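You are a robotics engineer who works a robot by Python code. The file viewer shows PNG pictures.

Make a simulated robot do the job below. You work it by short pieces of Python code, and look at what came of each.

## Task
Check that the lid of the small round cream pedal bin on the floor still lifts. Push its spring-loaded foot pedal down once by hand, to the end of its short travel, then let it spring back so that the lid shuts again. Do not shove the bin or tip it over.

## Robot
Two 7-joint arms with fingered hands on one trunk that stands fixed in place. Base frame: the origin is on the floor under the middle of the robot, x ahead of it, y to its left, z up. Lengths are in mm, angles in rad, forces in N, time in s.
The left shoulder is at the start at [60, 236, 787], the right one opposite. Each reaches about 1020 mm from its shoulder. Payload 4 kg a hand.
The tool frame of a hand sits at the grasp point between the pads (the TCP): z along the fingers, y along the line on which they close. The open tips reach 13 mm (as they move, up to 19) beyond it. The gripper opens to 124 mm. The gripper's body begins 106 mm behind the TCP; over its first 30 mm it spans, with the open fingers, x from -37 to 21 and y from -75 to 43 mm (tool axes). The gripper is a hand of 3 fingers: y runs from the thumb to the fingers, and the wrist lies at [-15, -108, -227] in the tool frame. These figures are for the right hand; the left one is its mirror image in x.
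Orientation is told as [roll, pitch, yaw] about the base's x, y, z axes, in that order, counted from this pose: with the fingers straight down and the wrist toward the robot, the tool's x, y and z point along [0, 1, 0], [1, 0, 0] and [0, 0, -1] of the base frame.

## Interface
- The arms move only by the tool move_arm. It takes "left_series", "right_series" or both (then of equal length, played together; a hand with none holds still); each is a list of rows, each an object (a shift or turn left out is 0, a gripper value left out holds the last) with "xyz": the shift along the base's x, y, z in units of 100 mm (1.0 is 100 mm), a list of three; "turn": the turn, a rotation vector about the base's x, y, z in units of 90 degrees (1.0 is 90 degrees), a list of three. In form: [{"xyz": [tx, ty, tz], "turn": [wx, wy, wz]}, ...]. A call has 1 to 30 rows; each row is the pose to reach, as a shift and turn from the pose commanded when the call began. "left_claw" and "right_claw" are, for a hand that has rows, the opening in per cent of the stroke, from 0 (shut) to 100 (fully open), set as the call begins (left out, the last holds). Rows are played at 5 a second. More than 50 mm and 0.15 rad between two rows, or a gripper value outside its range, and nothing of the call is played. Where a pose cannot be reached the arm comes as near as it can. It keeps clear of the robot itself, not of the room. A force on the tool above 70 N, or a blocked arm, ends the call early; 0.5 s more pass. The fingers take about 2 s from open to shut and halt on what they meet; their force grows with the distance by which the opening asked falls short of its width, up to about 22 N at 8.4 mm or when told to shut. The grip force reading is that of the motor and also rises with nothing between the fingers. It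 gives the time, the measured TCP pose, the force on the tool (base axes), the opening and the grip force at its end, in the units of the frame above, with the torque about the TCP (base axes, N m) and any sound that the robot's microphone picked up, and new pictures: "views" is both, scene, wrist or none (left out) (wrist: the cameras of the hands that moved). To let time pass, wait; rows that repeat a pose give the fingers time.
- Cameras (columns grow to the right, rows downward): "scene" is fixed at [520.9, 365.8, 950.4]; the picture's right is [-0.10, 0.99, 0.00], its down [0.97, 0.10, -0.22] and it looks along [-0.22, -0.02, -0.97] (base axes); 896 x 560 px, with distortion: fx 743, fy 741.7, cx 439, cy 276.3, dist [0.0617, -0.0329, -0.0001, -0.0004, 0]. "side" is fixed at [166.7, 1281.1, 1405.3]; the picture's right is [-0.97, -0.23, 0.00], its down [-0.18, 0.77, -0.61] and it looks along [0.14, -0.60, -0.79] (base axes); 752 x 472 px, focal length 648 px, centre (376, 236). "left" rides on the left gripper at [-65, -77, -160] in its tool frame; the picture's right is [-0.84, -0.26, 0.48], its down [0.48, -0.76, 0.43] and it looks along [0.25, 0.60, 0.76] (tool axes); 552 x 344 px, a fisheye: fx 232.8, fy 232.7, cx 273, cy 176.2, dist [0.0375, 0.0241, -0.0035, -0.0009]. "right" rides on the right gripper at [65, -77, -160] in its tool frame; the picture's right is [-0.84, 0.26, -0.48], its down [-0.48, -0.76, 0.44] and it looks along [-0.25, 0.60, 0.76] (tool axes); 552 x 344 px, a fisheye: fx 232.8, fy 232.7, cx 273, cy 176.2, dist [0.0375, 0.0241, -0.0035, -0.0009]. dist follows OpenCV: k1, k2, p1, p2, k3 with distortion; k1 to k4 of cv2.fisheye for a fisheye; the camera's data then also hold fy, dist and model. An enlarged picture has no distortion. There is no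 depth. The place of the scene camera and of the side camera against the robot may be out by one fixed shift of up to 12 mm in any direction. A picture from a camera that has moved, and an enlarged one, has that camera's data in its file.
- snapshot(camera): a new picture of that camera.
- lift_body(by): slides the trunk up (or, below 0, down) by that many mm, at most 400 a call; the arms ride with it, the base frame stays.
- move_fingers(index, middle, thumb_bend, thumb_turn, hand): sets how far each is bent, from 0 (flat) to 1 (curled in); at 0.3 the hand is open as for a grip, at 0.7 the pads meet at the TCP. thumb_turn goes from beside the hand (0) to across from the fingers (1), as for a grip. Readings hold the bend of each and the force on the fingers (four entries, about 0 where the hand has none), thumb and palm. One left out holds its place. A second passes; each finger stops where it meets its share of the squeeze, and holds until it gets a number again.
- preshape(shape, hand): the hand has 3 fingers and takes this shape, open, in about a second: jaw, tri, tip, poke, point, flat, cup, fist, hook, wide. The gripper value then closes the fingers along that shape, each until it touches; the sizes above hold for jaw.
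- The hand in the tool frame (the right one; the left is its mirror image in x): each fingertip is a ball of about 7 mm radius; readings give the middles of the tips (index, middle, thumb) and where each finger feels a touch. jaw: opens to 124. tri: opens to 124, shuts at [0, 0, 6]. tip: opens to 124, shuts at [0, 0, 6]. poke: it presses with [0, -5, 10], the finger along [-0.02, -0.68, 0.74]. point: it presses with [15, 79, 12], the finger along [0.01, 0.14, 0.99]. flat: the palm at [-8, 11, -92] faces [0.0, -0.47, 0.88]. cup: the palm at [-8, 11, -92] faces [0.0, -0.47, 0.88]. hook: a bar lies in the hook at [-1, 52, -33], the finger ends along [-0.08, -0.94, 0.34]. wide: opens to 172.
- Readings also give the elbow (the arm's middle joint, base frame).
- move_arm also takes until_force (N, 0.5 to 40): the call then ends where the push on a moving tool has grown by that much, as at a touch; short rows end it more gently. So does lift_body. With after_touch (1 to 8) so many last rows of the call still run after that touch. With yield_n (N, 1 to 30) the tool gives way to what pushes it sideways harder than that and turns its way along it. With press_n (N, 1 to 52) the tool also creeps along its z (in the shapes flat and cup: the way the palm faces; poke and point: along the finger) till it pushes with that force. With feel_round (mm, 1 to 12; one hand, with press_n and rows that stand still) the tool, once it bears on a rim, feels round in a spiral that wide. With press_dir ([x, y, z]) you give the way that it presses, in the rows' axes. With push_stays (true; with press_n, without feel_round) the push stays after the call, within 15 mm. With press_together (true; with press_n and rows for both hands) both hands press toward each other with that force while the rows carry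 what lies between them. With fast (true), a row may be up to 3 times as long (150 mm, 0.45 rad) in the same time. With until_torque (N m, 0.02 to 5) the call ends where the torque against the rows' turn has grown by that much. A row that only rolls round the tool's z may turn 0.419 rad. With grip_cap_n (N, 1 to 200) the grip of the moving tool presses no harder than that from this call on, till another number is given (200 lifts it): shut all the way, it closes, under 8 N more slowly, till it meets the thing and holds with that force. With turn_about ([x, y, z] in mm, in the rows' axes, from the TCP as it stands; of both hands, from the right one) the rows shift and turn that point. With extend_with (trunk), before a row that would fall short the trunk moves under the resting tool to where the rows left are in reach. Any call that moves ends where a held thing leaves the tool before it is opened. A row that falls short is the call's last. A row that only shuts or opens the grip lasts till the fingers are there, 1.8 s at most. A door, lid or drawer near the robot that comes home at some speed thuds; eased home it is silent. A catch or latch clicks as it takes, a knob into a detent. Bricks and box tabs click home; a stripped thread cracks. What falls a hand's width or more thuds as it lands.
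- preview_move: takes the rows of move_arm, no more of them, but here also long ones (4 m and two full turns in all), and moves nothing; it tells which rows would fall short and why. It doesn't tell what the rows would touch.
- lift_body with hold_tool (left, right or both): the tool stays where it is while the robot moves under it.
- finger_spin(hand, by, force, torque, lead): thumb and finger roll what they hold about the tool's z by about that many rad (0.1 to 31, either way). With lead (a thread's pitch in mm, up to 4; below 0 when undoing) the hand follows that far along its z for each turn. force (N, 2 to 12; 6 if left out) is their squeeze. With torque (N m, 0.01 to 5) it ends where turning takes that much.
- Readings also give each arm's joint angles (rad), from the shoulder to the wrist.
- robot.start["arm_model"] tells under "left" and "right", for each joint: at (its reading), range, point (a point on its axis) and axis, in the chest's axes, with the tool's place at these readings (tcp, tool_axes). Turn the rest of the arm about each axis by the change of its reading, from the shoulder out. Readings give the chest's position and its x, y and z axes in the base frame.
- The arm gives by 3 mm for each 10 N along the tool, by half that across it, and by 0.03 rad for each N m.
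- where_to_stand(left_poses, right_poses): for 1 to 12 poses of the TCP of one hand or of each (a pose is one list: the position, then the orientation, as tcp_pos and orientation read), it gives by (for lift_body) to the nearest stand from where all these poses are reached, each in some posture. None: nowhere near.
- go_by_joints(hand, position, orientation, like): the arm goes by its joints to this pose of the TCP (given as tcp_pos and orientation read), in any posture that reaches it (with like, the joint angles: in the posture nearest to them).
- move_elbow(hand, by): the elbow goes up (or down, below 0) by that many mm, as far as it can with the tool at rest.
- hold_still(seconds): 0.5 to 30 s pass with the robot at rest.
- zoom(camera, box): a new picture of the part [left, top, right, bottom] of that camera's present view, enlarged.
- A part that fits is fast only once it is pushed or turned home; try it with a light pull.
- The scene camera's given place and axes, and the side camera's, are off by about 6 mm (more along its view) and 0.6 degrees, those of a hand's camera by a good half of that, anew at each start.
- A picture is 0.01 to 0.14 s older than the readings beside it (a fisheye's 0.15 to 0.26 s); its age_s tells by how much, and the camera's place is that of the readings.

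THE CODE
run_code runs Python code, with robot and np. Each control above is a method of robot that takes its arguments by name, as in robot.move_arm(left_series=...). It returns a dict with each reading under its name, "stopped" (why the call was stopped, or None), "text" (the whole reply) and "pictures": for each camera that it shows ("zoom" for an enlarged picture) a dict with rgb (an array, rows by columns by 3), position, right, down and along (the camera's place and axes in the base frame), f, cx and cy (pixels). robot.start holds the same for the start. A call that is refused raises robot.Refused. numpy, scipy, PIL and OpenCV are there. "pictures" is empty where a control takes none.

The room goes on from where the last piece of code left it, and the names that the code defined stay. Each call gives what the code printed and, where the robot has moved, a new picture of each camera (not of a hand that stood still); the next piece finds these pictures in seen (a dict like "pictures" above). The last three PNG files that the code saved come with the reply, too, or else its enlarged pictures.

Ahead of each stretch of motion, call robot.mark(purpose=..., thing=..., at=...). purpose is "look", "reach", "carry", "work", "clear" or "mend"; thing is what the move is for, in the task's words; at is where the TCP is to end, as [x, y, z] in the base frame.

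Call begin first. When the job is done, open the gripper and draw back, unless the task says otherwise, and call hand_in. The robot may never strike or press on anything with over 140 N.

Request:
begin()

```text
The code runs in /workdir/runs/start0.
t: 0.0
left_tcp_pos: [201.7, 663.0, 198.6]
left_orientation: [0.0, -0.001, 0.001]
left_ft_force: [0.0, 0.9, 0.0]
left_ft_torque: [0.01, -0.01, 0.0]
left_grip_width: 123.8
left_grasp_force: 0.0
left_shape: jaw
left_bend: [0.3, 0.3, 0.3, 0.98]
left_finger forces: [0.0, 0.1, 0.1, 0.0, 0.1, 0.0]
left_fingertips: [[-8.1, 69.0, 5.0], [8.7, 68.9, 4.7], [-0.5, -69.0, 1.8]]
left_joint angles: [1.306, 1.117, -0.264, 1.688, -1.388, -0.815, 0.049]
left_elbow: [150.3, 629.1, 788.8]
right_tcp_pos: [358.5, 36.4, 307.9]
right_orientation: [-0.001, 0.003, 0.0]
right_ft_force: [-0.2, -1.0, 0.8]
right_ft_torque: [0.04, 0.02, 0.01]
right_grip_width: 123.6
right_grasp_force: 0.1
right_shape: jaw
right_bend: [0.3, 0.3, 0.3, 0.98]
right_finger forces: [0.0, 0.0, 0.0, 0.0, 0.1, 0.0]
right_fingertips: [[8.3, 68.8, 4.9], [-8.9, 69.1, 5.6], [-0.3, -69.4, 1.3]]
right_joint angles: [-1.152, 1.508, -0.319, 2.241, 0.635, -0.719, 0.506]
right_elbow: [233.0, 106.2, 897.0]
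trunk travel left (down, up): [-150.0, 440.0]
chest position: [1.6, 3.1, 787.4]
chest axes: [[1.0, 0.0004, -0.0009], [-0.0004, 1.0, -0.0024], [0.0009, 0.0024, 1.0]]
at 0 s; pictures: scene, right, left, side
```

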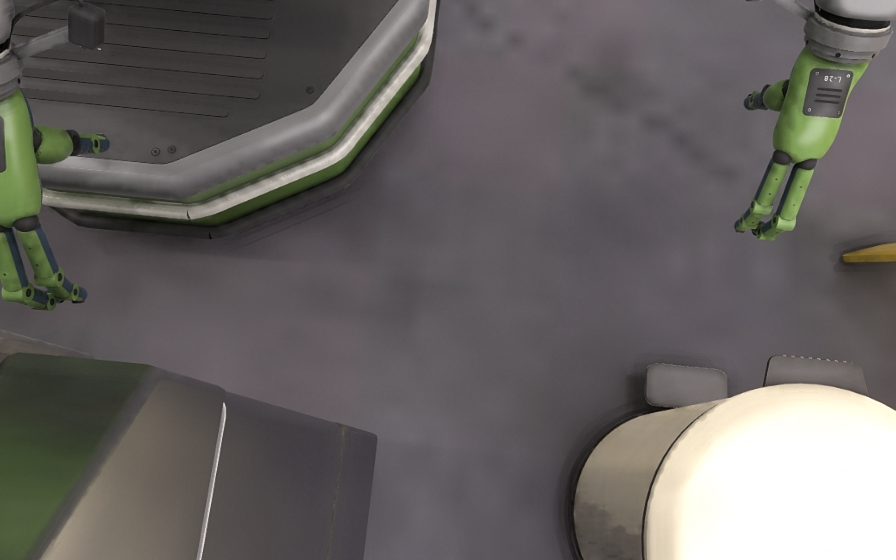

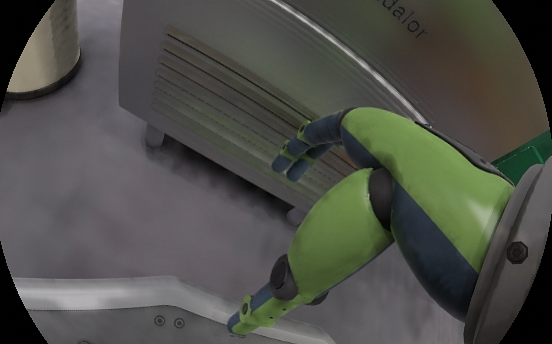

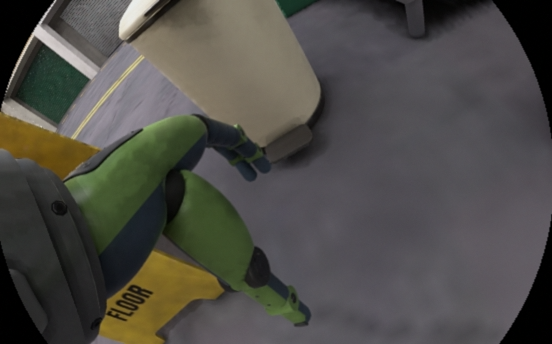

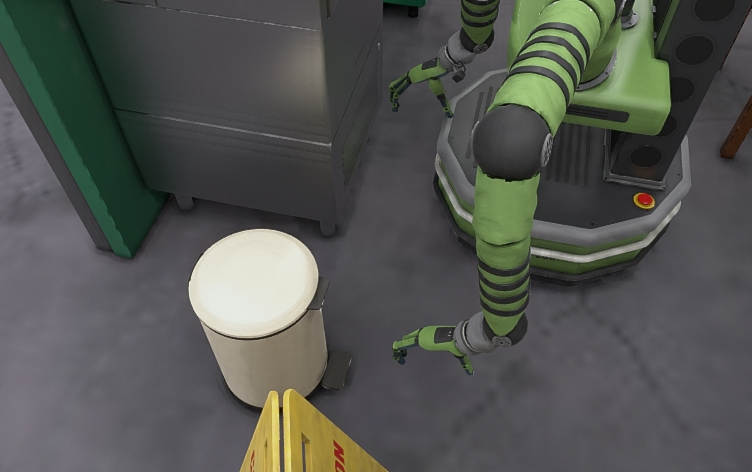

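```python
from PIL import Image
print(robot.start.keys())
for k,v in robot.start['pictures'].items():
    print(k,{a:(b if a!='rgb' else b.shape) for a,b in v.items()})
z1=robot.zoom(camera='scene',box=[600,320,896,505])
z2=robot.zoom(camera='side',box=[270,260,420,420])
z3=robot.zoom(camera='left',box=[220,80,350,190])
for n,z in (('z1',z1),('z2',z2),('z3',z3)):
    p=z['pictures']['zoom']; print({a:(b if a!='rgb' else b.shape) for a,b in p.items()})
    Image.fromarray(p['rgb']).save(n+'.png')
print(robot.start['arm_model'])
```

```text
dict_keys(['stopped', 'text', 't', 'left_tcp_pos', 'left_orientation', 'left_ft_force', 'left_ft_torque', 'left_grip_width', 'left_grasp_force', 'left_shape', 'left_bend', 'left_finger forces', 'left_fingertips', 'left_joint angles', 'left_elbow', 'right_tcp_pos', 'right_orientation', 'right_ft_force', 'right_ft_torque', 'right_grip_width', 'right_grasp_force', 'right_shape', 'right_bend', 'right_finger forces', 'right_fingertips', 'right_joint angles', 'right_elbow', 'trunk travel left (down, up)', 'chest position', 'chest axes', 'pictures', 'arm_model'])
scene {'position': array([520.9, 365.8, 950.4]), 'right': array([-0.1019,  0.9948,  0.    ]), 'down': array([ 0.9698,  0.0993, -0.2227]), 'along': array([-0.2216, -0.0227, -0.9749]), 'f': 743.0, 'cx': 439.0, 'cy': 276.3, 'fy': 741.7, 'dist': array([ 0.0617, -0.0329, -0.0001, -0.0004,  0.    ]), 'model': 'radial', 'age_s': 0.036, 'rgb': (560, 896, 3)}
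right {'position': array([281.3, 102. , 468.8]), 'right': array([ 0.2573, -0.8371,  0.4826]), 'down': array([-0.7587, -0.4843, -0.4355]), 'along': array([ 0.5984, -0.2542, -0.7598]), 'f': 232.8, 'cx': 273.0, 'cy': 176.2, 'fy': 232.7, 'dist': array([ 0.0375,  0.0241, -0.0035, -0.0009]), 'model': 'fisheye', 'age_s': 0.157, 'rgb': (344, 552, 3)}
left {'position': array([126.2, 598.4, 359.1]), 'right': array([-0.2566, -0.8386, -0.4805]), 'down': array([-0.7609,  0.4818, -0.4346]), 'along': array([ 0.596 ,  0.2541, -0.7617]), 'f': 232.8, 'cx': 273.0, 'cy': 176.2, 'fy': 232.7, 'dist': array([ 0.0375,  0.0241, -0.0035, -0.0009]), 'model': 'fisheye', 'age_s': 0.23, 'rgb': (344, 552, 3)}
side {'position': array([ 166.7, 1281.1, 1405.3]), 'right': array([-0.9733, -0.2295,  0.    ]), 'down': array([-0.1811,  0.7683, -0.6139]), 'along': array([ 0.1409, -0.5976, -0.7893]), 'f': 648.4, 'cx': 376.0, 'cy': 236.0, 'age_s': 0.033, 'rgb': (472, 752, 3)}
{'position': array([520.9, 365.8, 950.4]), 'right': array([-0.1019,  0.9948,  0.    ]), 'down': array([ 0.9698,  0.0993, -0.2227]), 'along': array([-0.2216, -0.0227, -0.9749]), 'f': 2270.9, 'cx': -482.7, 'cy': -131.7, 'age_s': 0.036, 'rgb': (563, 896, 3)}
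{'position': array([ 166.7, 1281.1, 1405.3]), 'right': array([-0.9733, -0.2295,  0.    ]), 'down': array([-0.1811,  0.7683, -0.6139]), 'along': array([ 0.1409, -0.5976, -0.7893]), 'f': 1912.8, 'cx': 467.4, 'cy': -70.8, 'age_s': 0.033, 'rgb': (472, 752, 3)}
{'position': array([126.2, 598.4, 359.1]), 'right': array([-0.2566, -0.8386, -0.4805]), 'down': array([-0.7609,  0.4818, -0.4346]), 'along': array([ 0.596 ,  0.2541, -0.7617]), 'f': 914.2, 'cx': 222.5, 'cy': 453.6, 'age_s': 0.23, 'rgb': (552, 552, 3)}
{'left': {'at': [1.30603, 1.11753, -0.26389, 1.68704, -1.38789, -0.81472, 0.04852], 'range': [[-2.25147, 2.25147], [-1.46608, 2.05949], [-2.56563, 2.56563], [0.03491, 2.56563], [-2.86234, 2.86234], [-2.00713, 2.00713], [-3.00197, 3.00197]], 'point': [[59.5, 175.1, -160.9], [59.3, 233.7, 0.9], [87.4, 348.8, 14.8], [147.3, 623.3, 8.8], [136.0, 666.3, -108.2], [94.0, 676.2, -357.1], [136.1, 676.5, -413.0]], 'axis': [[-0.0008, 0.3406, 0.9402], [-0.9651, 0.2461, -0.09], [-0.2352, -0.965, -0.1164], [-0.9618, 0.2137, 0.1712], [0.1666, -0.0393, 0.9853], [0.0388, 0.9987, 0.0333], [-0.6025, -0.0032, 0.7981]], 'slides': [False, False, False, False, False, False, False], 'tcp': [201.7, 662.1, -583.8], 'tool_axes': [[0.0001, 1.0, 0.0041], [1.0, -0.0001, 0.0009], [0.0009, 0.0041, -1.0]]}, 'right': {'at': [-1.15262, 1.50814, -0.32009, 2.24135, 0.636, -0.71977, 0.50667], 'range': [[-2.25147, 2.25147], [-1.46608, 2.05949], [-2.56563, 2.56563], [0.03491, 2.56563], [-2.86234, 2.86234], [-2.00713, 2.00713], [-3.00197, 3.00197]], 'point': [[59.5, -178.1, -161.7], [59.3, -237.5, -0.2], [107.6, -138.0, 44.4], [232.6, 104.4, 112.5], [251.9, 98.8, -11.0], [250.1, 18.9, -250.6], [292.3, 19.1, -306.5]], 'axis': [[0.0008, 0.3452, -0.9386], [-0.914, 0.3812, 0.1394], [0.405, 0.8344, 0.3739], [-0.8593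, 0.4871, -0.1562], [-0.0069, -0.3163, -0.9486], [-0.3875, 0.8754, -0.2891], [0.6025, 0.0032, -0.7981]], 'slides': [False, False, False, False, False, False, False], 'tcp': [357.9, 34.9, -477.2], 'tool_axes': [[-0.0003, 1.0, 0.0038], [1.0, 0.0002, 0.0009], [0.0009, 0.0038, -1.0]]}}
at 0 s; pictures: z1.png, z2.png, z3.png
```

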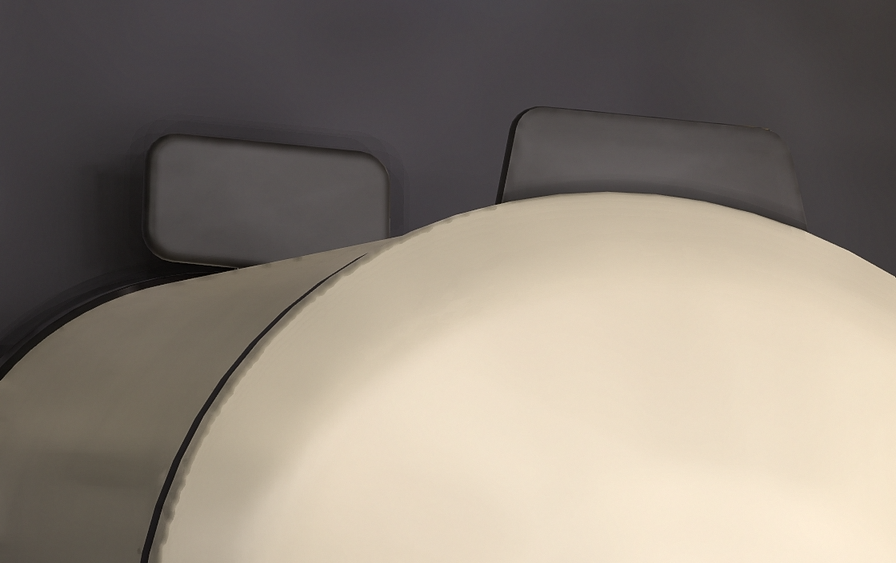

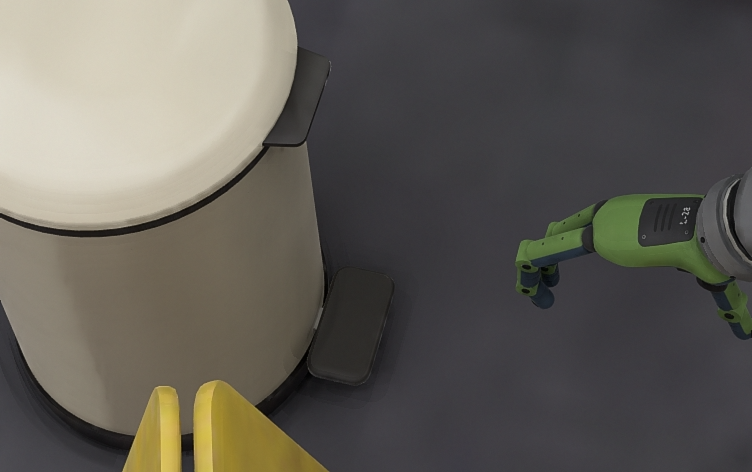

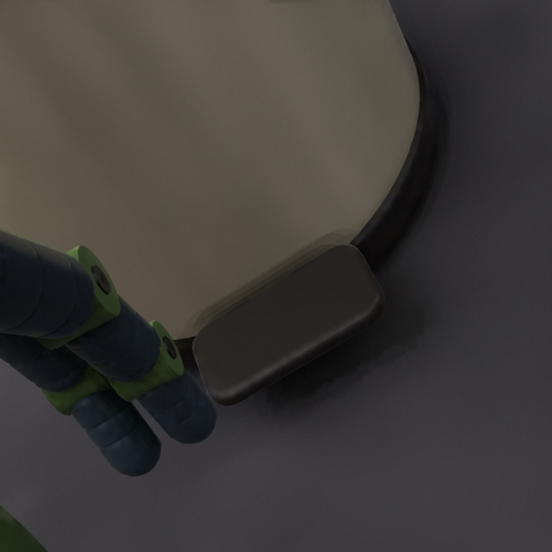

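```python
def ray(p,u,v):
    d=p['along']+p['right']*(u-p['cx'])/p['f']+p['down']*(v-p['cy'])/p['f']
    return np.array(p['position'],float),d/np.linalg.norm(d)
def tri(rs):
    A=np.zeros((3,3));b=np.zeros(3)
    for o,d in rs:
        M=np.eye(3)-np.outer(d,d);A+=M;b+=M@o
    x=np.linalg.solve(A,b)
    return x.round(1),[round(float(np.linalg.norm(np.cross(x-o,d))),1) for o,d in rs]
P1,P2,P3=[z['pictures']['zoom'] for z in (z1,z2,z3)]
print('robot,-y',tri([ray(P1,148,132),ray(P2,397,276),ray(P3,388,304)]))
print('robot,+y',tri([ray(P1,393,153),ray(P2,367,386),ray(P3,218,406)]))
print('bin,-y',tri([ray(P1,139,261),ray(P2,339,264),ray(P3,353,238)]))
print('bin,+y',tri([ray(P2,304,373),ray(P3,186,337)]))
print('centre',tri([ray(P1,266,206),ray(P2,352,324),ray(P3,287,319)]))
for pair in ((0,1),(0,2),(1,2)):
    rs=[ray(P1,266,206),ray(P2,352,324),ray(P3,287,319)]
    print(pair,tri([rs[i] for i in pair]))
print('tab -y',tri([ray(P1,522,105),ray(P2,333,59)]))
print('tab +y',tri([ray(P1,783,128),ray(P2,303,146)]))
print('tab root -y',tri([ray(P1,499,203),ray(P2,297,47)]))
print('tab root +y',tri([ray(P1,806,229),ray(P2,263,146)]))
S=robot.start['pictures']
z4=robot.zoom(camera='side',box=[170,210,400,430]); Image.fromarray(z4['pictures']['zoom']['rgb']).save('z4.png')
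z5=robot.zoom(camera='left',box=[80,0,380,200]); Image.fromarray(z5['pictures']['zoom']['rgb']).save('z5.png')
z6=robot.zoom(camera='side',box=[300,280,560,460]); Image.fromarray(z6['pictures']['zoom']['rgb']).save('z6.png')
```

```text
robot,-y (array([391.1, 605.4,  50. ]), [6.3, 8.0, 3.2])
robot,+y (array([390.2, 698.4,  50.1]), [6.2, 8.0, 3.5])
bin,-y (array([440.3, 604.6,  46.8]), [7.7, 9.3, 3.4])
bin,+y (array([432.5, 699.7,  56.6]), [3.3, 3.3])
centre (array([415.3, 651.3,  48.8]), [6.4, 8.3, 2.6])
(0, 1) (array([414.5, 651.3,  43.4]), [7.0, 7.0])
(0, 2) (array([421.3, 652.1,  46.5]), [0.7, 0.7])
(1, 2) (array([407.9, 651.9,  56.7]), [3.6, 3.6])
tab -y (array([418.7, 617.1, 360.3]), [4.6, 4.6])
tab +y (array([418.6, 685. , 360. ]), [3.7, 3.7])
tab root -y (array([444.7, 612. , 358.7]), [4.4, 4.4])
tab root +y (array([443.8, 690.5, 359.5]), [4.0, 4.0])
at 0 s; pictures: z4.png, z5.png, z6.png
```

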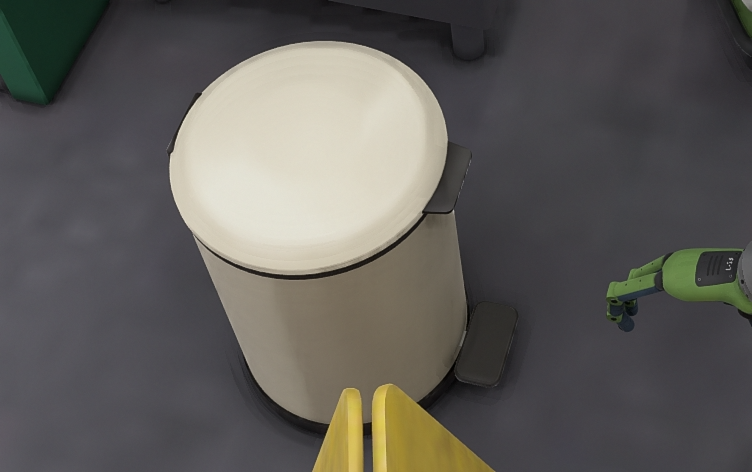

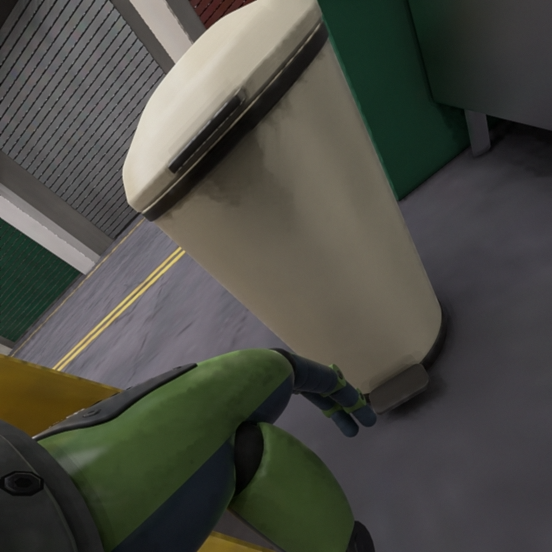

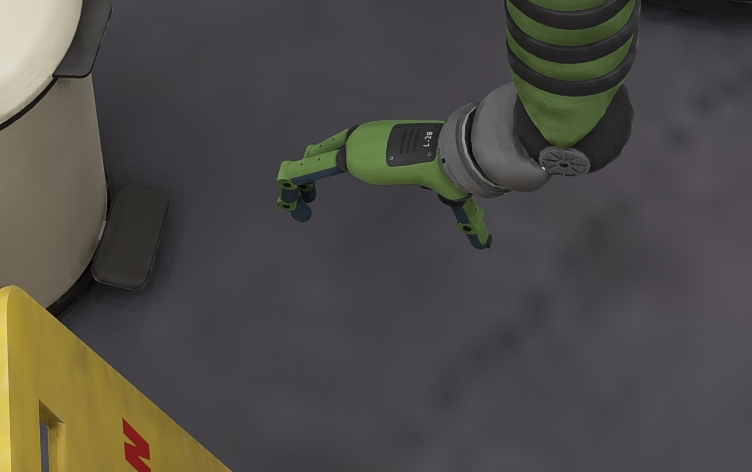

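```python
from scipy.spatial.transform import Rotation as Rot
from PIL import ImageDraw
R0=np.array([[0,1,0],[1,0,0],[0,0,-1]],float).T
def toolR(o): return Rot.from_euler('xyz',o).as_matrix()@R0
def tips(r,h='left'):
    R=toolR(r[h+'_orientation']); return [np.array(r[h+'_tcp_pos'])+R@np.array(t) for t in r[h+'_fingertips']]
def proj(p,X):
    d=np.array(X)-p['position']; z=d@p['along']
    return (p['cx']+p['f']*(d@p['right'])/z, p['cy']+p['f']*(d@p['down'])/z), z
def show(cam,box,pts,name,rad=7):
    p=robot.zoom(camera=cam,box=box)['pictures']['zoom']
    im=Image.fromarray(p['rgb']); im=im.point(lambda v:int(255*(v/255)**0.7)); d=ImageDraw.Draw(im)
    for X in pts:
        (u,v),z=proj(p,X); r=rad*p['f']/z
        d.ellipse([u-r,v-r,u+r,v+r],outline=(255,0,0)); print(cam,np.round(X,1),round(u,1),round(v,1),'mm/px',round(z/p['f'],3))
    im.save(name); return p
T=tips(robot.start)
c1=show('scene',[700,70,860,250],T,'c1.png')
c2=show('side',[380,315,490,390],T,'c2.png')
c3=show('left',[220,120,330,340],T,'c3.png')
tgt=np.array([410-79,651+15,48+12+25])
d=(tgt-np.array(robot.start['left_tcp_pos']))/100
print(d)
print(robot.preview_move(left_series=[{'xyz':list(d)},{'xyz':list(d+[0,0,-0.65])}])['text'])
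```

```text
scene [270.7 655.  193.7] 399.6 509.6 mm/px 0.336
scene [270.6 671.8 194. ] 450.3 513.9 mm/px 0.335
scene [132.7 662.4 196.7] 430.0 129.1 mm/px 0.347
side [270.7 655.  193.7] 133.5 242.8 mm/px 0.33
side [270.6 671.8 194. ] 123.1 287.4 mm/px 0.327
side [132.7 662.4 196.7] 546.4 346.8 mm/px 0.323
left [270.7 655.  193.7] 259.1 102.5 mm/px 0.447
left [270.6 671.8 194. ] 228.1 120.6 mm/px 0.455
left [132.7 662.4 196.7] 350.2 466.6 mm/px 0.284
[ 1.293  0.03  -1.136]
every row is in reach
left fingertips at the last pose, as now bent (base frame): [[400.0, 658.0, 17.0], [400.0, 675.0, 17.0], [262.0, 666.0, 20.0]]
at 0 s; pictures: scene, side, c1.png, c2.png, c3.png
```

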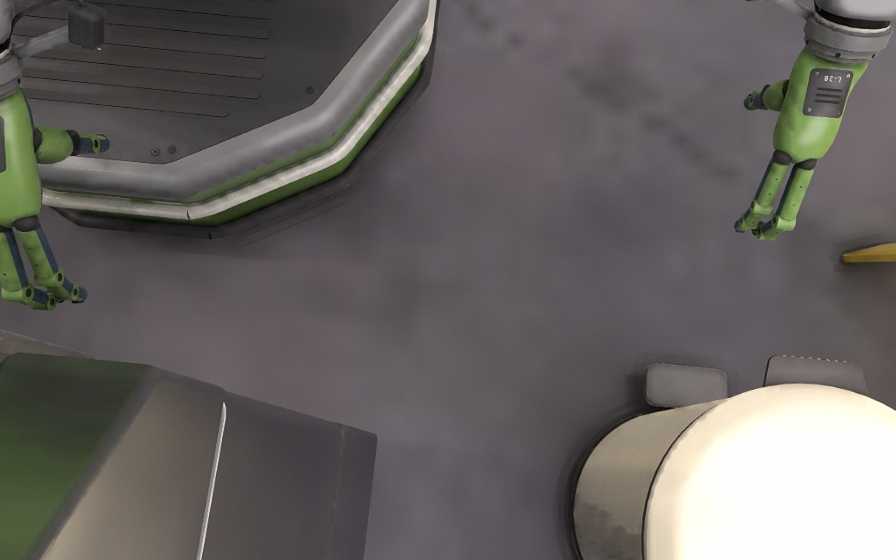

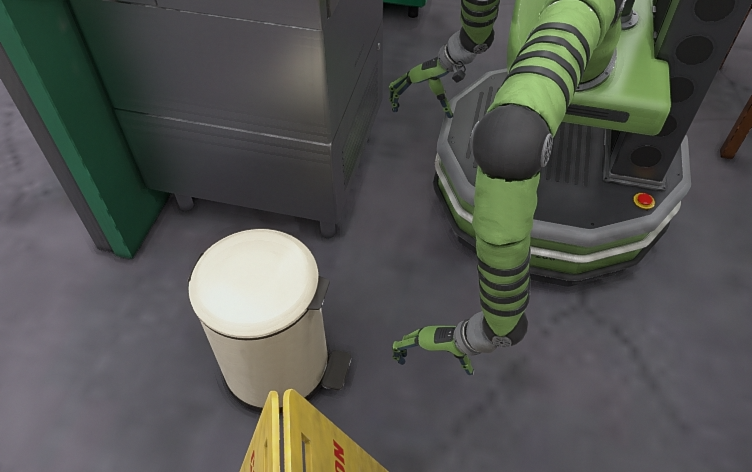

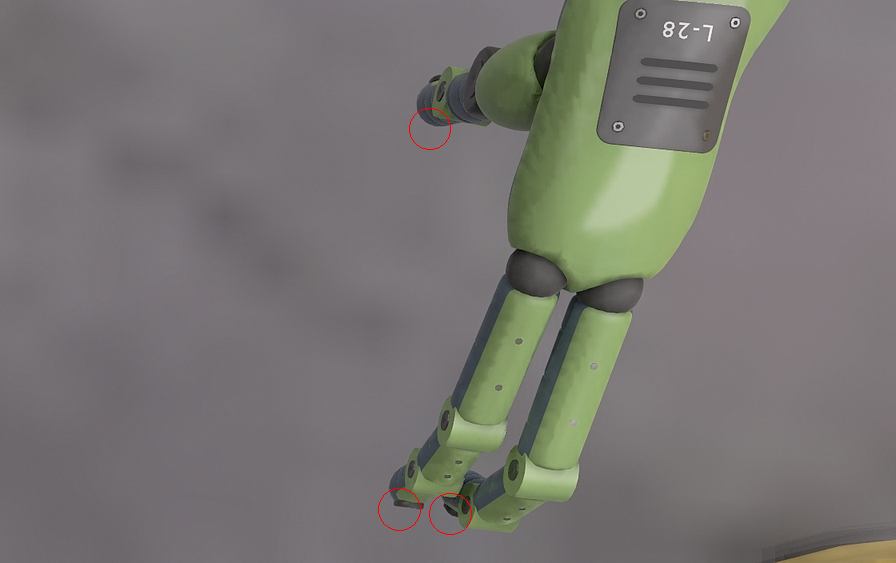

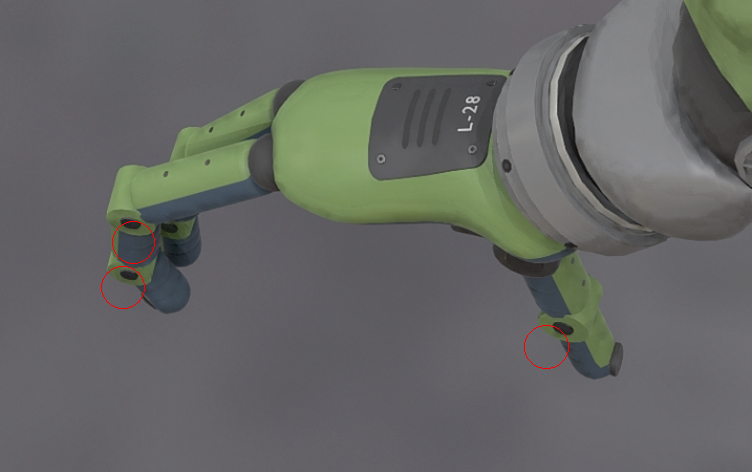

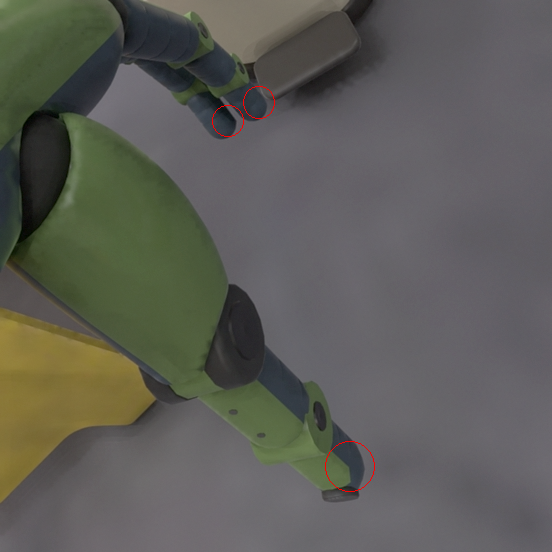

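```python
def corr(p,du,dv):
    q=dict(p); q['position']=p['position']-p['right']*du-p['down']*dv; return q
Q1=corr(P1,3.2,-8.2); Q2=corr(P2,15,2.5); Q3=corr(P3,-2.5,0)
print('robot,-y',tri([ray(Q1,148,132),ray(Q2,397,276),ray(Q3,388,304)]))
print('robot,+y',tri([ray(Q1,393,153),ray(Q2,367,386),ray(Q3,218,406)]))
print('bin,-y',tri([ray(Q1,139,261),ray(Q2,339,264),ray(Q3,353,238)]))
print('bin,+y',tri([ray(Q2,304,373),ray(Q3,186,337)]))
print('centre',tri([ray(Q1,266,206),ray(Q2,352,324),ray(Q3,287,319)]))
print('tab -y',tri([ray(Q1,522,105),ray(Q2,333,59)]))
print('tab +y',tri([ray(Q1,783,128),ray(Q2,303,146)]))
print('tab root -y',tri([ray(Q1,499,203),ray(Q2,297,47)]))
```

```text
robot,-y (array([401.8, 603.6,  41. ]), [2.9, 3.5, 2.6])
robot,+y (array([400.6, 697.9,  41.7]), [4.0, 2.5, 1.8])
bin,-y (array([451.5, 602.8,  38.1]), [4.2, 4.7, 2.8])
bin,+y (array([447.3, 698.9,  44.5]), [0.9, 0.9])
centre (array([426.2, 650.2,  40.3]), [3.4, 3.0, 0.8])
tab -y (array([430.7, 615.7, 359.4]), [0.7, 0.7])
tab +y (array([430.6, 683.7, 358.8]), [0.1, 0.1])
tab root -y (array([456.8, 610.7, 357.7]), [0.5, 0.5])
at 0 s; pictures: none, as the robot has not moved
```

```python
hover=np.array([420-79,650+15,41+12+22.])
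robot.mark(purpose='reach',thing='foot pedal of the cream pedal bin',at=list(hover))
r=robot.preshape(shape='point',hand='left')
print(r['left_fingertips'],r['left_bend'])
p0=np.array(r['left_tcp_pos'])
d=hover-p0
N=9
rows=[]
for i in range(1,N+1):
    s=i/N; e=s*s*(3-2*s)
    ez=0.5*e+0.5*(s**2*(s*(4-3*s)))
    rows.append({'xyz':[float(d[0]*e/100),float(d[1]*e/100),float(d[2]*ez/100)]})
print(np.round([x['xyz'] for x in rows],2))
r=robot.move_arm(left_series=rows,views='both')
print(r['text'])
T=tips(r);print(T)
c1=show('scene',[600,300,800,425],T[:1],'c1.png')
c2=show('side',[290,320,430,410],T[:1],'c2.png')
c3=show('left',[180,40,360,200],T[:1],'c3.png')
```

```text
[[-15.0, 81.9, 3.4], [8.8, -11.7, -68.6], [-22.3, 51.7, -30.6]] [0.22, 0.99, 1.0, 0.85]
[[ 0.05  0.   -0.02]
 [ 0.18  0.   -0.1 ]
 [ 0.36  0.   -0.23]
 [ 0.58  0.01 -0.4 ]
 [ 0.81  0.01 -0.61]
 [ 1.03  0.01 -0.82]
 [ 1.22  0.02 -1.02]
 [ 1.34  0.02 -1.17]
 [ 1.39  0.02 -1.24]]
t: 4.6
left_tcp_pos: [340.3, 662.3, 77.7]
left_orientation: [-0.002, 0.001, 0.001]
left_ft_force: [-0.7, -0.3, 0.1]
left_ft_torque: [0.0, -0.01, -0.03]
left_grip_width: 118.2
left_grasp_force: 0.1
left_shape: point
left_bend: [0.25, 1.0, 1.0, 0.88]
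left_finger forces: [0.0, 0.0, 0.0, 0.0, 0.1, 0.0]
left_fingertips: [[-15.2, 77.9, 4.8], [8.7, -12.4, -71.2], [-20.2, 49.7, -29.8]]
left_joint angles: [1.166, 1.452, -0.185, 1.222, -1.351, -0.642, 0.253]
left_elbow: [212.1, 586.4, 666.3]
right_tcp_pos: [358.7, 36.7, 308.1]
right_orientation: [-0.001, 0.003, 0.0]
right_ft_force: [-0.1, -0.3, 0.4]
right_ft_torque: [0.01, -0.02, -0.02]
right_grip_width: 123.6
right_grasp_force: 0.0
right_shape: jaw
right_bend: [0.3, 0.3, 0.3, 0.98]
right_finger forces: [0.1, 0.1, 0.0, 0.0, 0.1, 0.1]
right_fingertips: [[8.3, 68.8, 4.9], [-8.9, 69.1, 5.6], [-0.3, -69.4, 1.3]]
right_joint angles: [-1.154, 1.506, -0.321, 2.241, 0.637, -0.716, 0.504]
right_elbow: [233.0, 106.2, 897.0]
left joints allow a turn about the tool's z of: [1.396, -3.665]
trunk travel left (down, up): [-150.0, 440.0]
chest position: [1.7, 3.0, 787.4]
chest axes: [[1.0, 0.0, -0.0012], [0.0, 1.0, -0.0023], [0.0012, 0.0023, 1.0]]
[array([418.21036208, 647.16833319,  72.85251198]), array([327.96235243, 671.13004927, 148.89482202]), array([390.04993098, 642.20938024, 107.49062546])]
scene [418.2 647.2  72.9] 398.1 370.1 mm/px 0.26
side [418.2 647.2  72.9] 229.5 221.5 mm/px 0.431
left [418.2 647.2  72.9] 282.5 396.6 mm/px 0.376
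at 5 s; pictures: scene, left, side, c1.png, c2.png, c3.png
```

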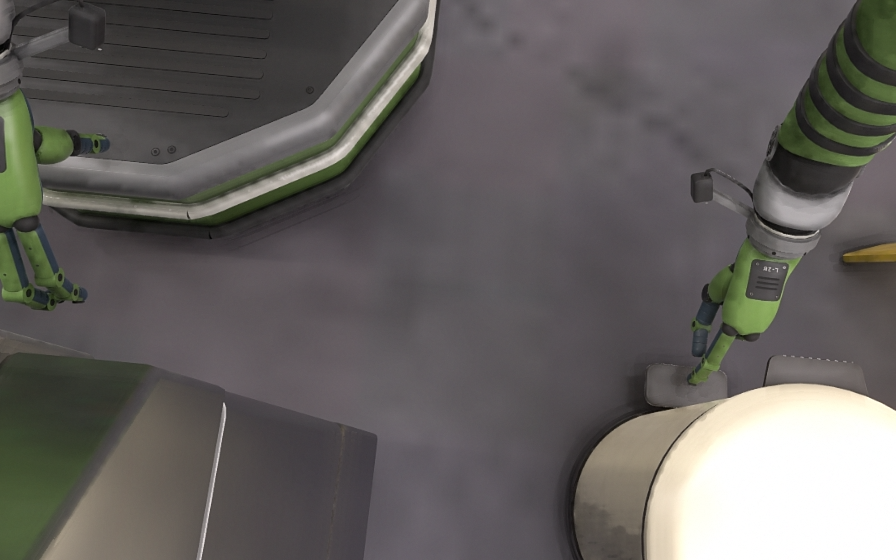

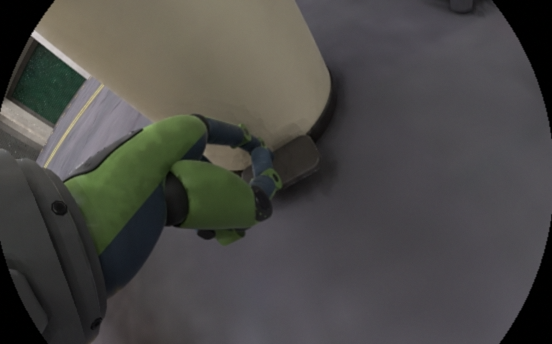

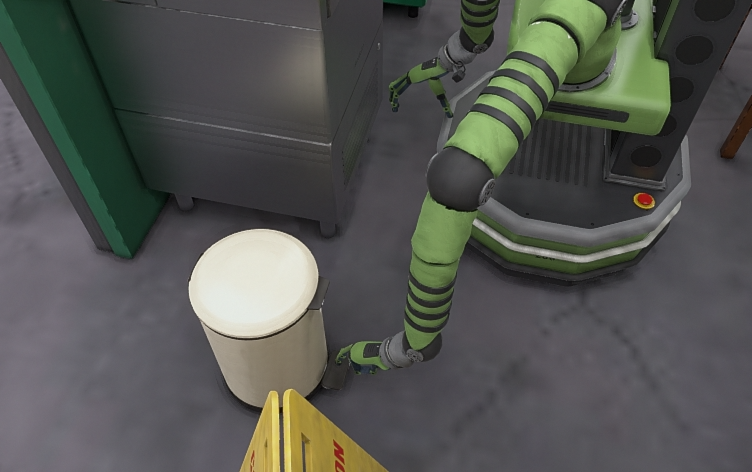

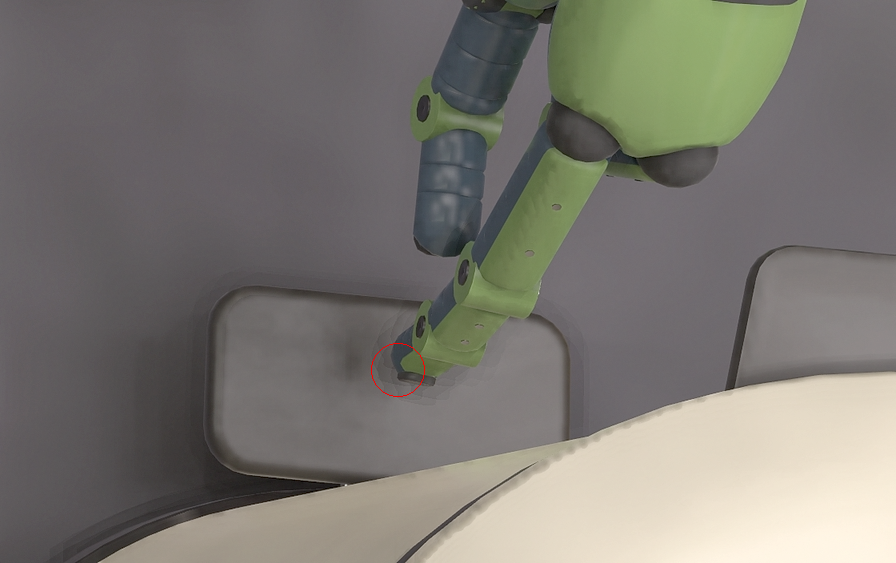

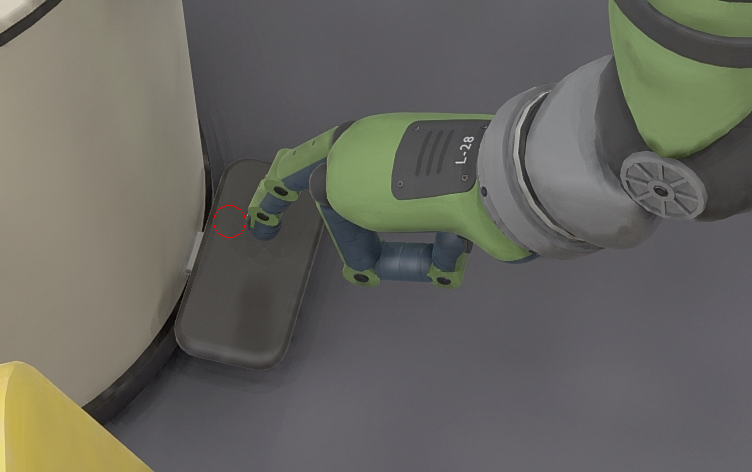

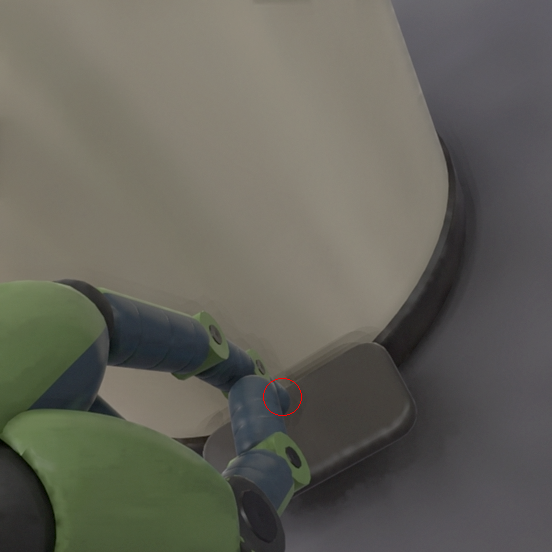

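```python
def rep(r):
    T=tips(r)
    print('t',r['t'],'stopped',r['stopped'],'tcp',r['left_tcp_pos'],'ori',r['left_orientation'],'F',r['left_ft_force'],'Tq',r['left_ft_torque'],'tip',T[0].round(1),'bend',r['left_bend'],'ff',r['left_finger forces'])
    for l in r['text'].split('\n'):
        if not l.startswith(('left_','right_','chest','trunk','t:')): print('  ',l)
robot.mark(purpose='work',thing='foot pedal of the cream pedal bin',at=[340,662,34])
rows=[{'xyz':[0,0,-0.04*i]} for i in range(1,11)]
r=robot.move_arm(left_series=rows,until_force=8,views='both')
rep(r)
c2=show('side',[160,170,430,420],tips(r)[:1],'c2.png')
c3=show('left',[180,40,360,200],tips(r)[:1],'c3.png')
```

```text
t 6.8 stopped stopped in row 9 (left hand): the force on the tool changed by as much as was asked; the commanded pose now lies on the row's line, as far along as the tool got tcp [341.2, 665.4, 53.6] ori [-0.004, -0.007, -0.001] F [0.0, -0.4, 3.5] Tq [-0.02, -0.23, -0.06] tip [418.8 650.9  49.8] bend [0.25, 1.0, 1.0, 0.88] ff [2.6, 0.0, 0.0, 0.1, 0.0, 0.1]
   left joints allow a turn about the tool's z of: [1.047, -3.316]
   stopped in row 9 (left hand): the force on the tool changed by as much as was asked; the commanded pose now lies on the row's line, as far along as the tool got
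side [418.8 650.9  49.8] 445.7 374.3 mm/px 1.211
left [418.8 650.9  49.8] 277.8 399.4 mm/px 0.378
at 7 s; pictures: scene, left, side, c2.png, c3.png
```

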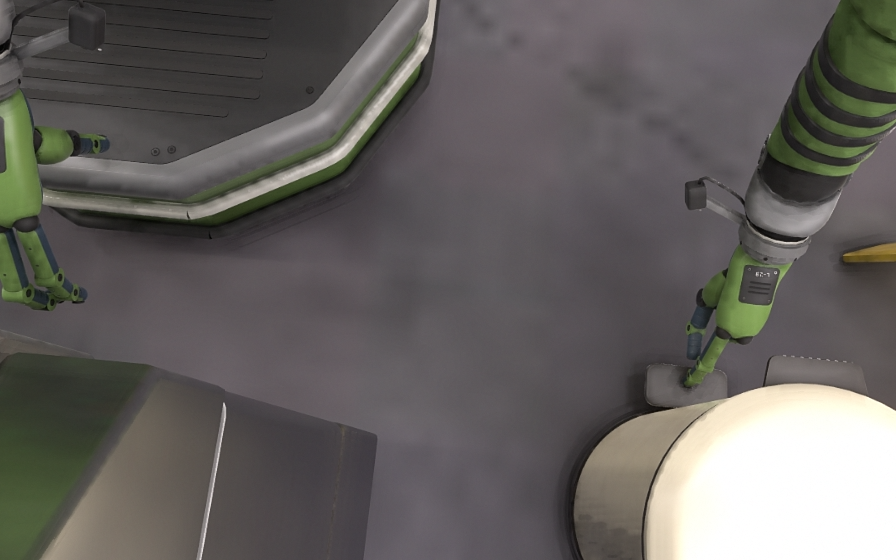

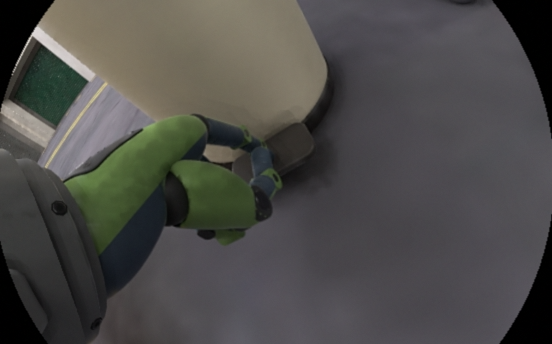

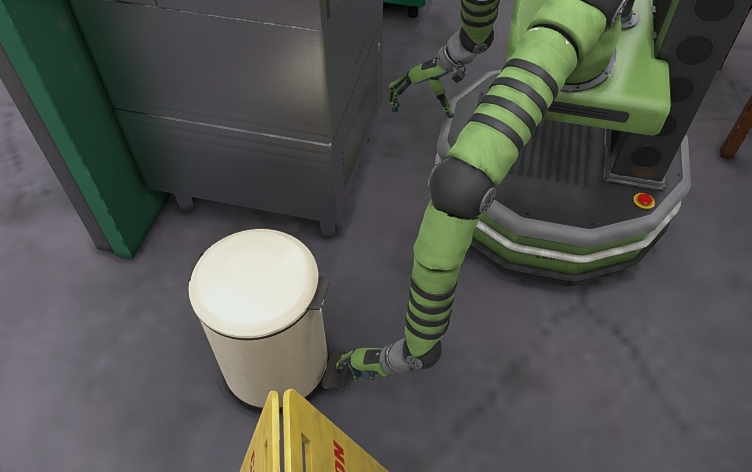

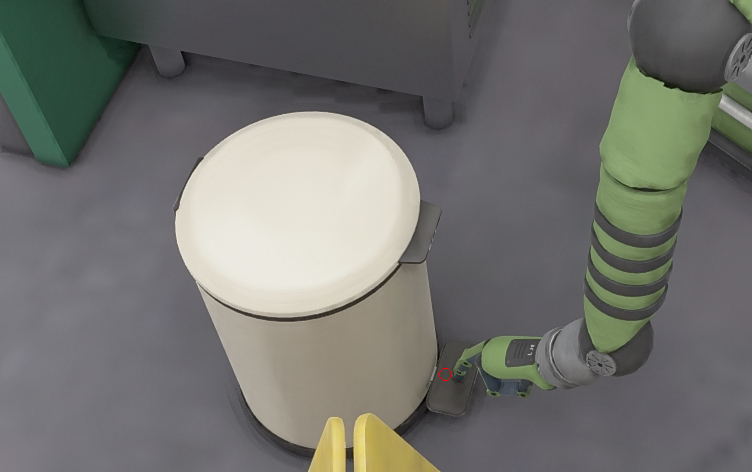

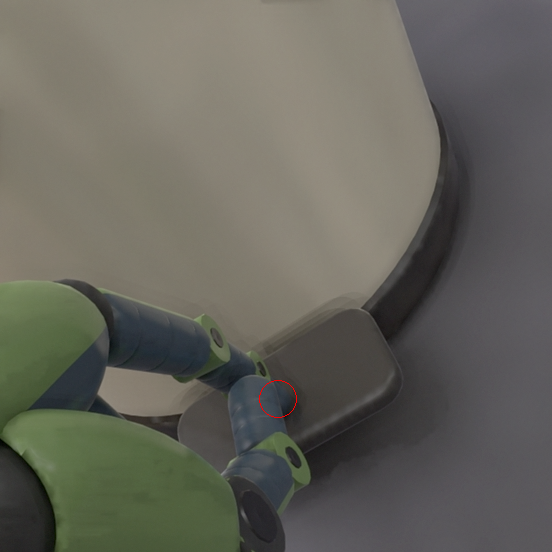

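```python
rows=[{'xyz':[0,0,-0.035*i]} for i in range(1,5)]
r=robot.move_arm(left_series=rows,until_force=28,views='both')
rep(r)
c2=show('side',[160,170,430,420],tips(r)[:1],'c2.png')
c3=show('left',[180,40,360,200],tips(r)[:1],'c3.png')
```

```text
t 8.2 stopped None tcp [341.0, 665.8, 44.2] ori [-0.006, -0.038, -0.004] F [-5.4, -1.0, 13.8] Tq [-0.22, -1.16, -0.12] tip [418.9 650.4  43. ] bend [0.24, 1.0, 1.0, 0.88] ff [14.4, 0.0, 0.0, 0.1, 0.0, 0.0]
   left joints allow a turn about the tool's z of: [0.873, -3.142]
side [418.9 650.4  43. ] 446.0 376.4 mm/px 1.215
left [418.9 650.4  43. ] 280.9 397.7 mm/px 0.376
at 9 s; pictures: scene, left, side, c2.png, c3.png
```

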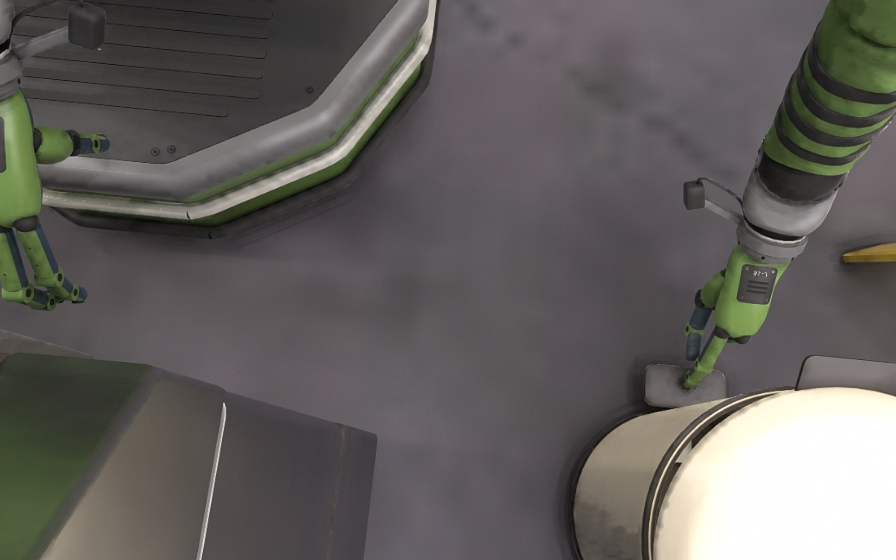

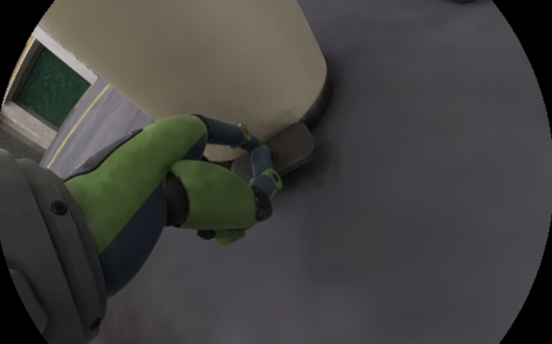

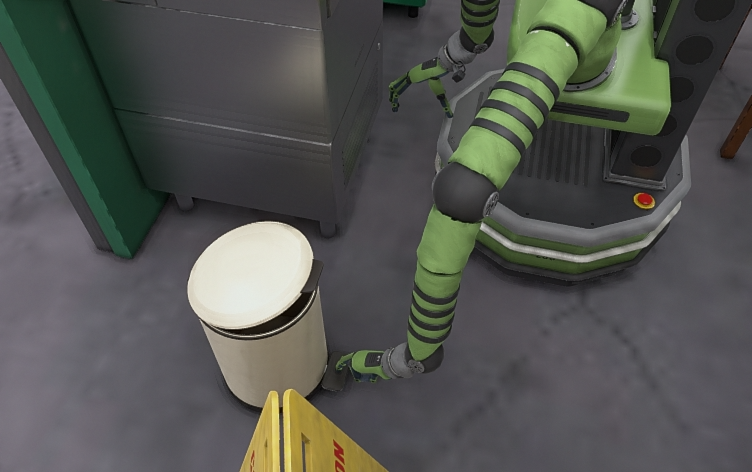

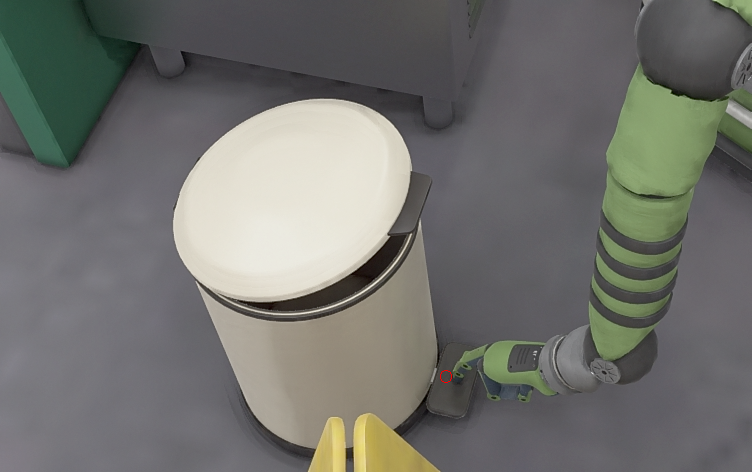

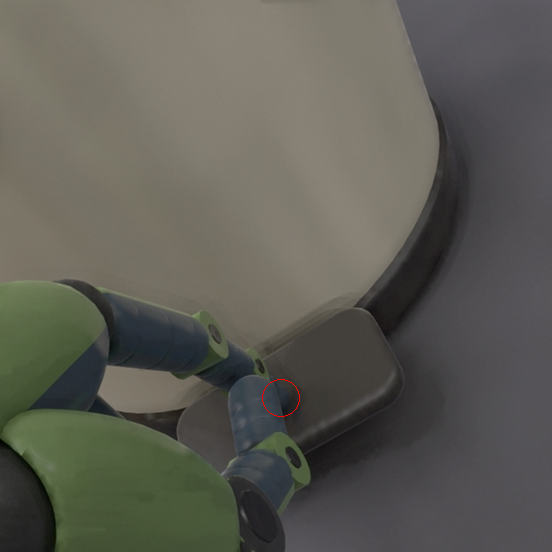

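```python
robot.mark(purpose='work',thing='foot pedal of the cream pedal bin',at=[340,665,31])
rows=[{'xyz':[-0.004*i,0,-0.035*i]} for i in range(1,5)]
r=robot.move_arm(left_series=rows,until_force=22,views='both')
rep(r)
c2=show('side',[130,130,430,420],tips(r)[:1],'c2.png')
c3=show('left',[180,40,360,200],tips(r)[:1],'c3.png')
```

```text
t 10.0 stopped None tcp [340.6, 664.8, 30.0] ori [-0.009, -0.029, -0.003] F [-1.5, -0.9, 9.9] Tq [-0.18, -0.84, -0.13] tip [419.4 649.9  27.8] bend [0.24, 1.0, 1.0, 0.88] ff [10.2, 0.0, 0.0, 0.0, 0.0, 0.0]
   left joints allow a turn about the tool's z of: [0.698, -2.967]
   heard: click
side [419.4 649.9  27.8] 461.1 394.1 mm/px 1.421
left [419.4 649.9  27.8] 277.5 391.6 mm/px 0.373
at 10 s; pictures: scene, left, side, c2.png, c3.png
```

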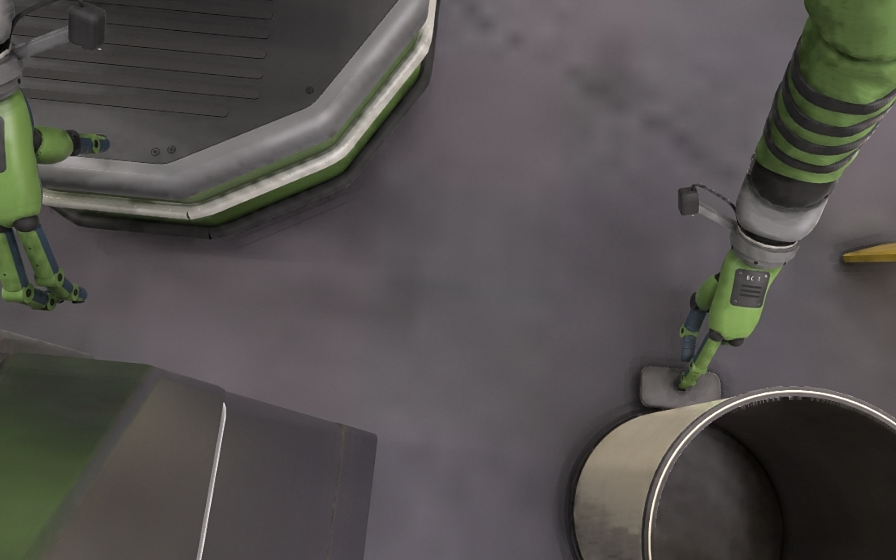

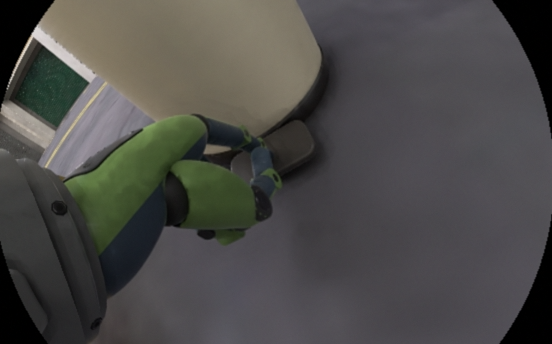

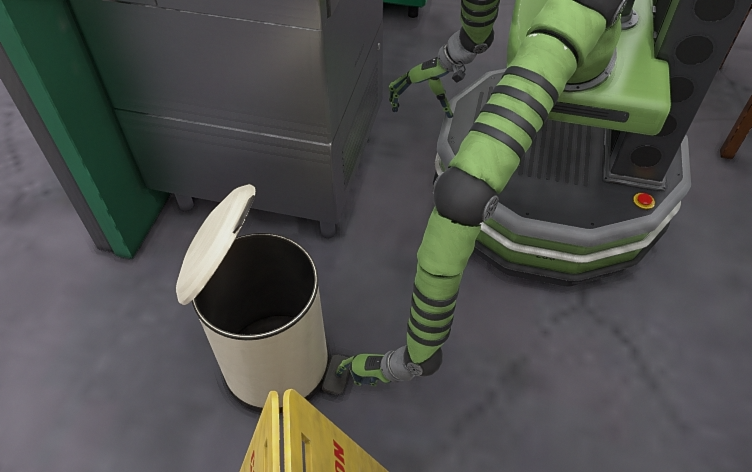

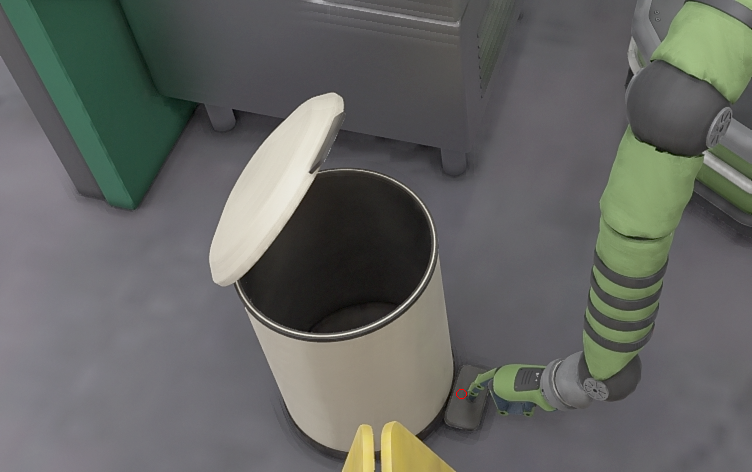

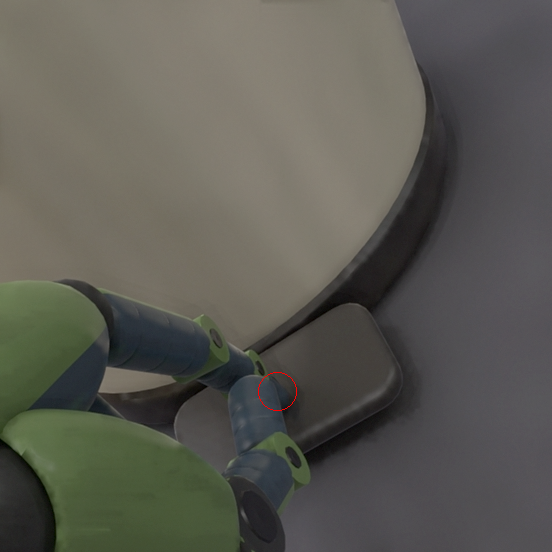

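```python
robot.mark(purpose='work',thing='foot pedal of the cream pedal bin',at=[340,665,25])
rows=[{'xyz':[-0.002*i,0,-0.025*i]} for i in range(1,4)]
r=robot.move_arm(left_series=rows,until_force=16,views='both')
rep(r)
c2=show('side',[130,130,430,420],tips(r)[:1],'c2.png')
c3=show('left',[180,40,360,200],tips(r)[:1],'c3.png')
```

```text
t 11.4 stopped None tcp [340.7, 664.9, 22.2] ori [-0.006, -0.032, -0.001] F [-0.8, -1.1, 12.8] Tq [-0.21, -1.12, -0.13] tip [420.  649.6  20.9] bend [0.24, 1.0, 1.0, 0.88] ff [13.6, 0.0, 0.0, 0.0, 0.0, 0.0]
   left joints allow a turn about the tool's z of: [0.698, -2.967]
side [420.  649.6  20.9] 461.0 395.9 mm/px 1.427
left [420.  649.6  20.9] 282.1 392.1 mm/px 0.377
at 11 s; pictures: scene, left, side, c2.png, c3.png
```

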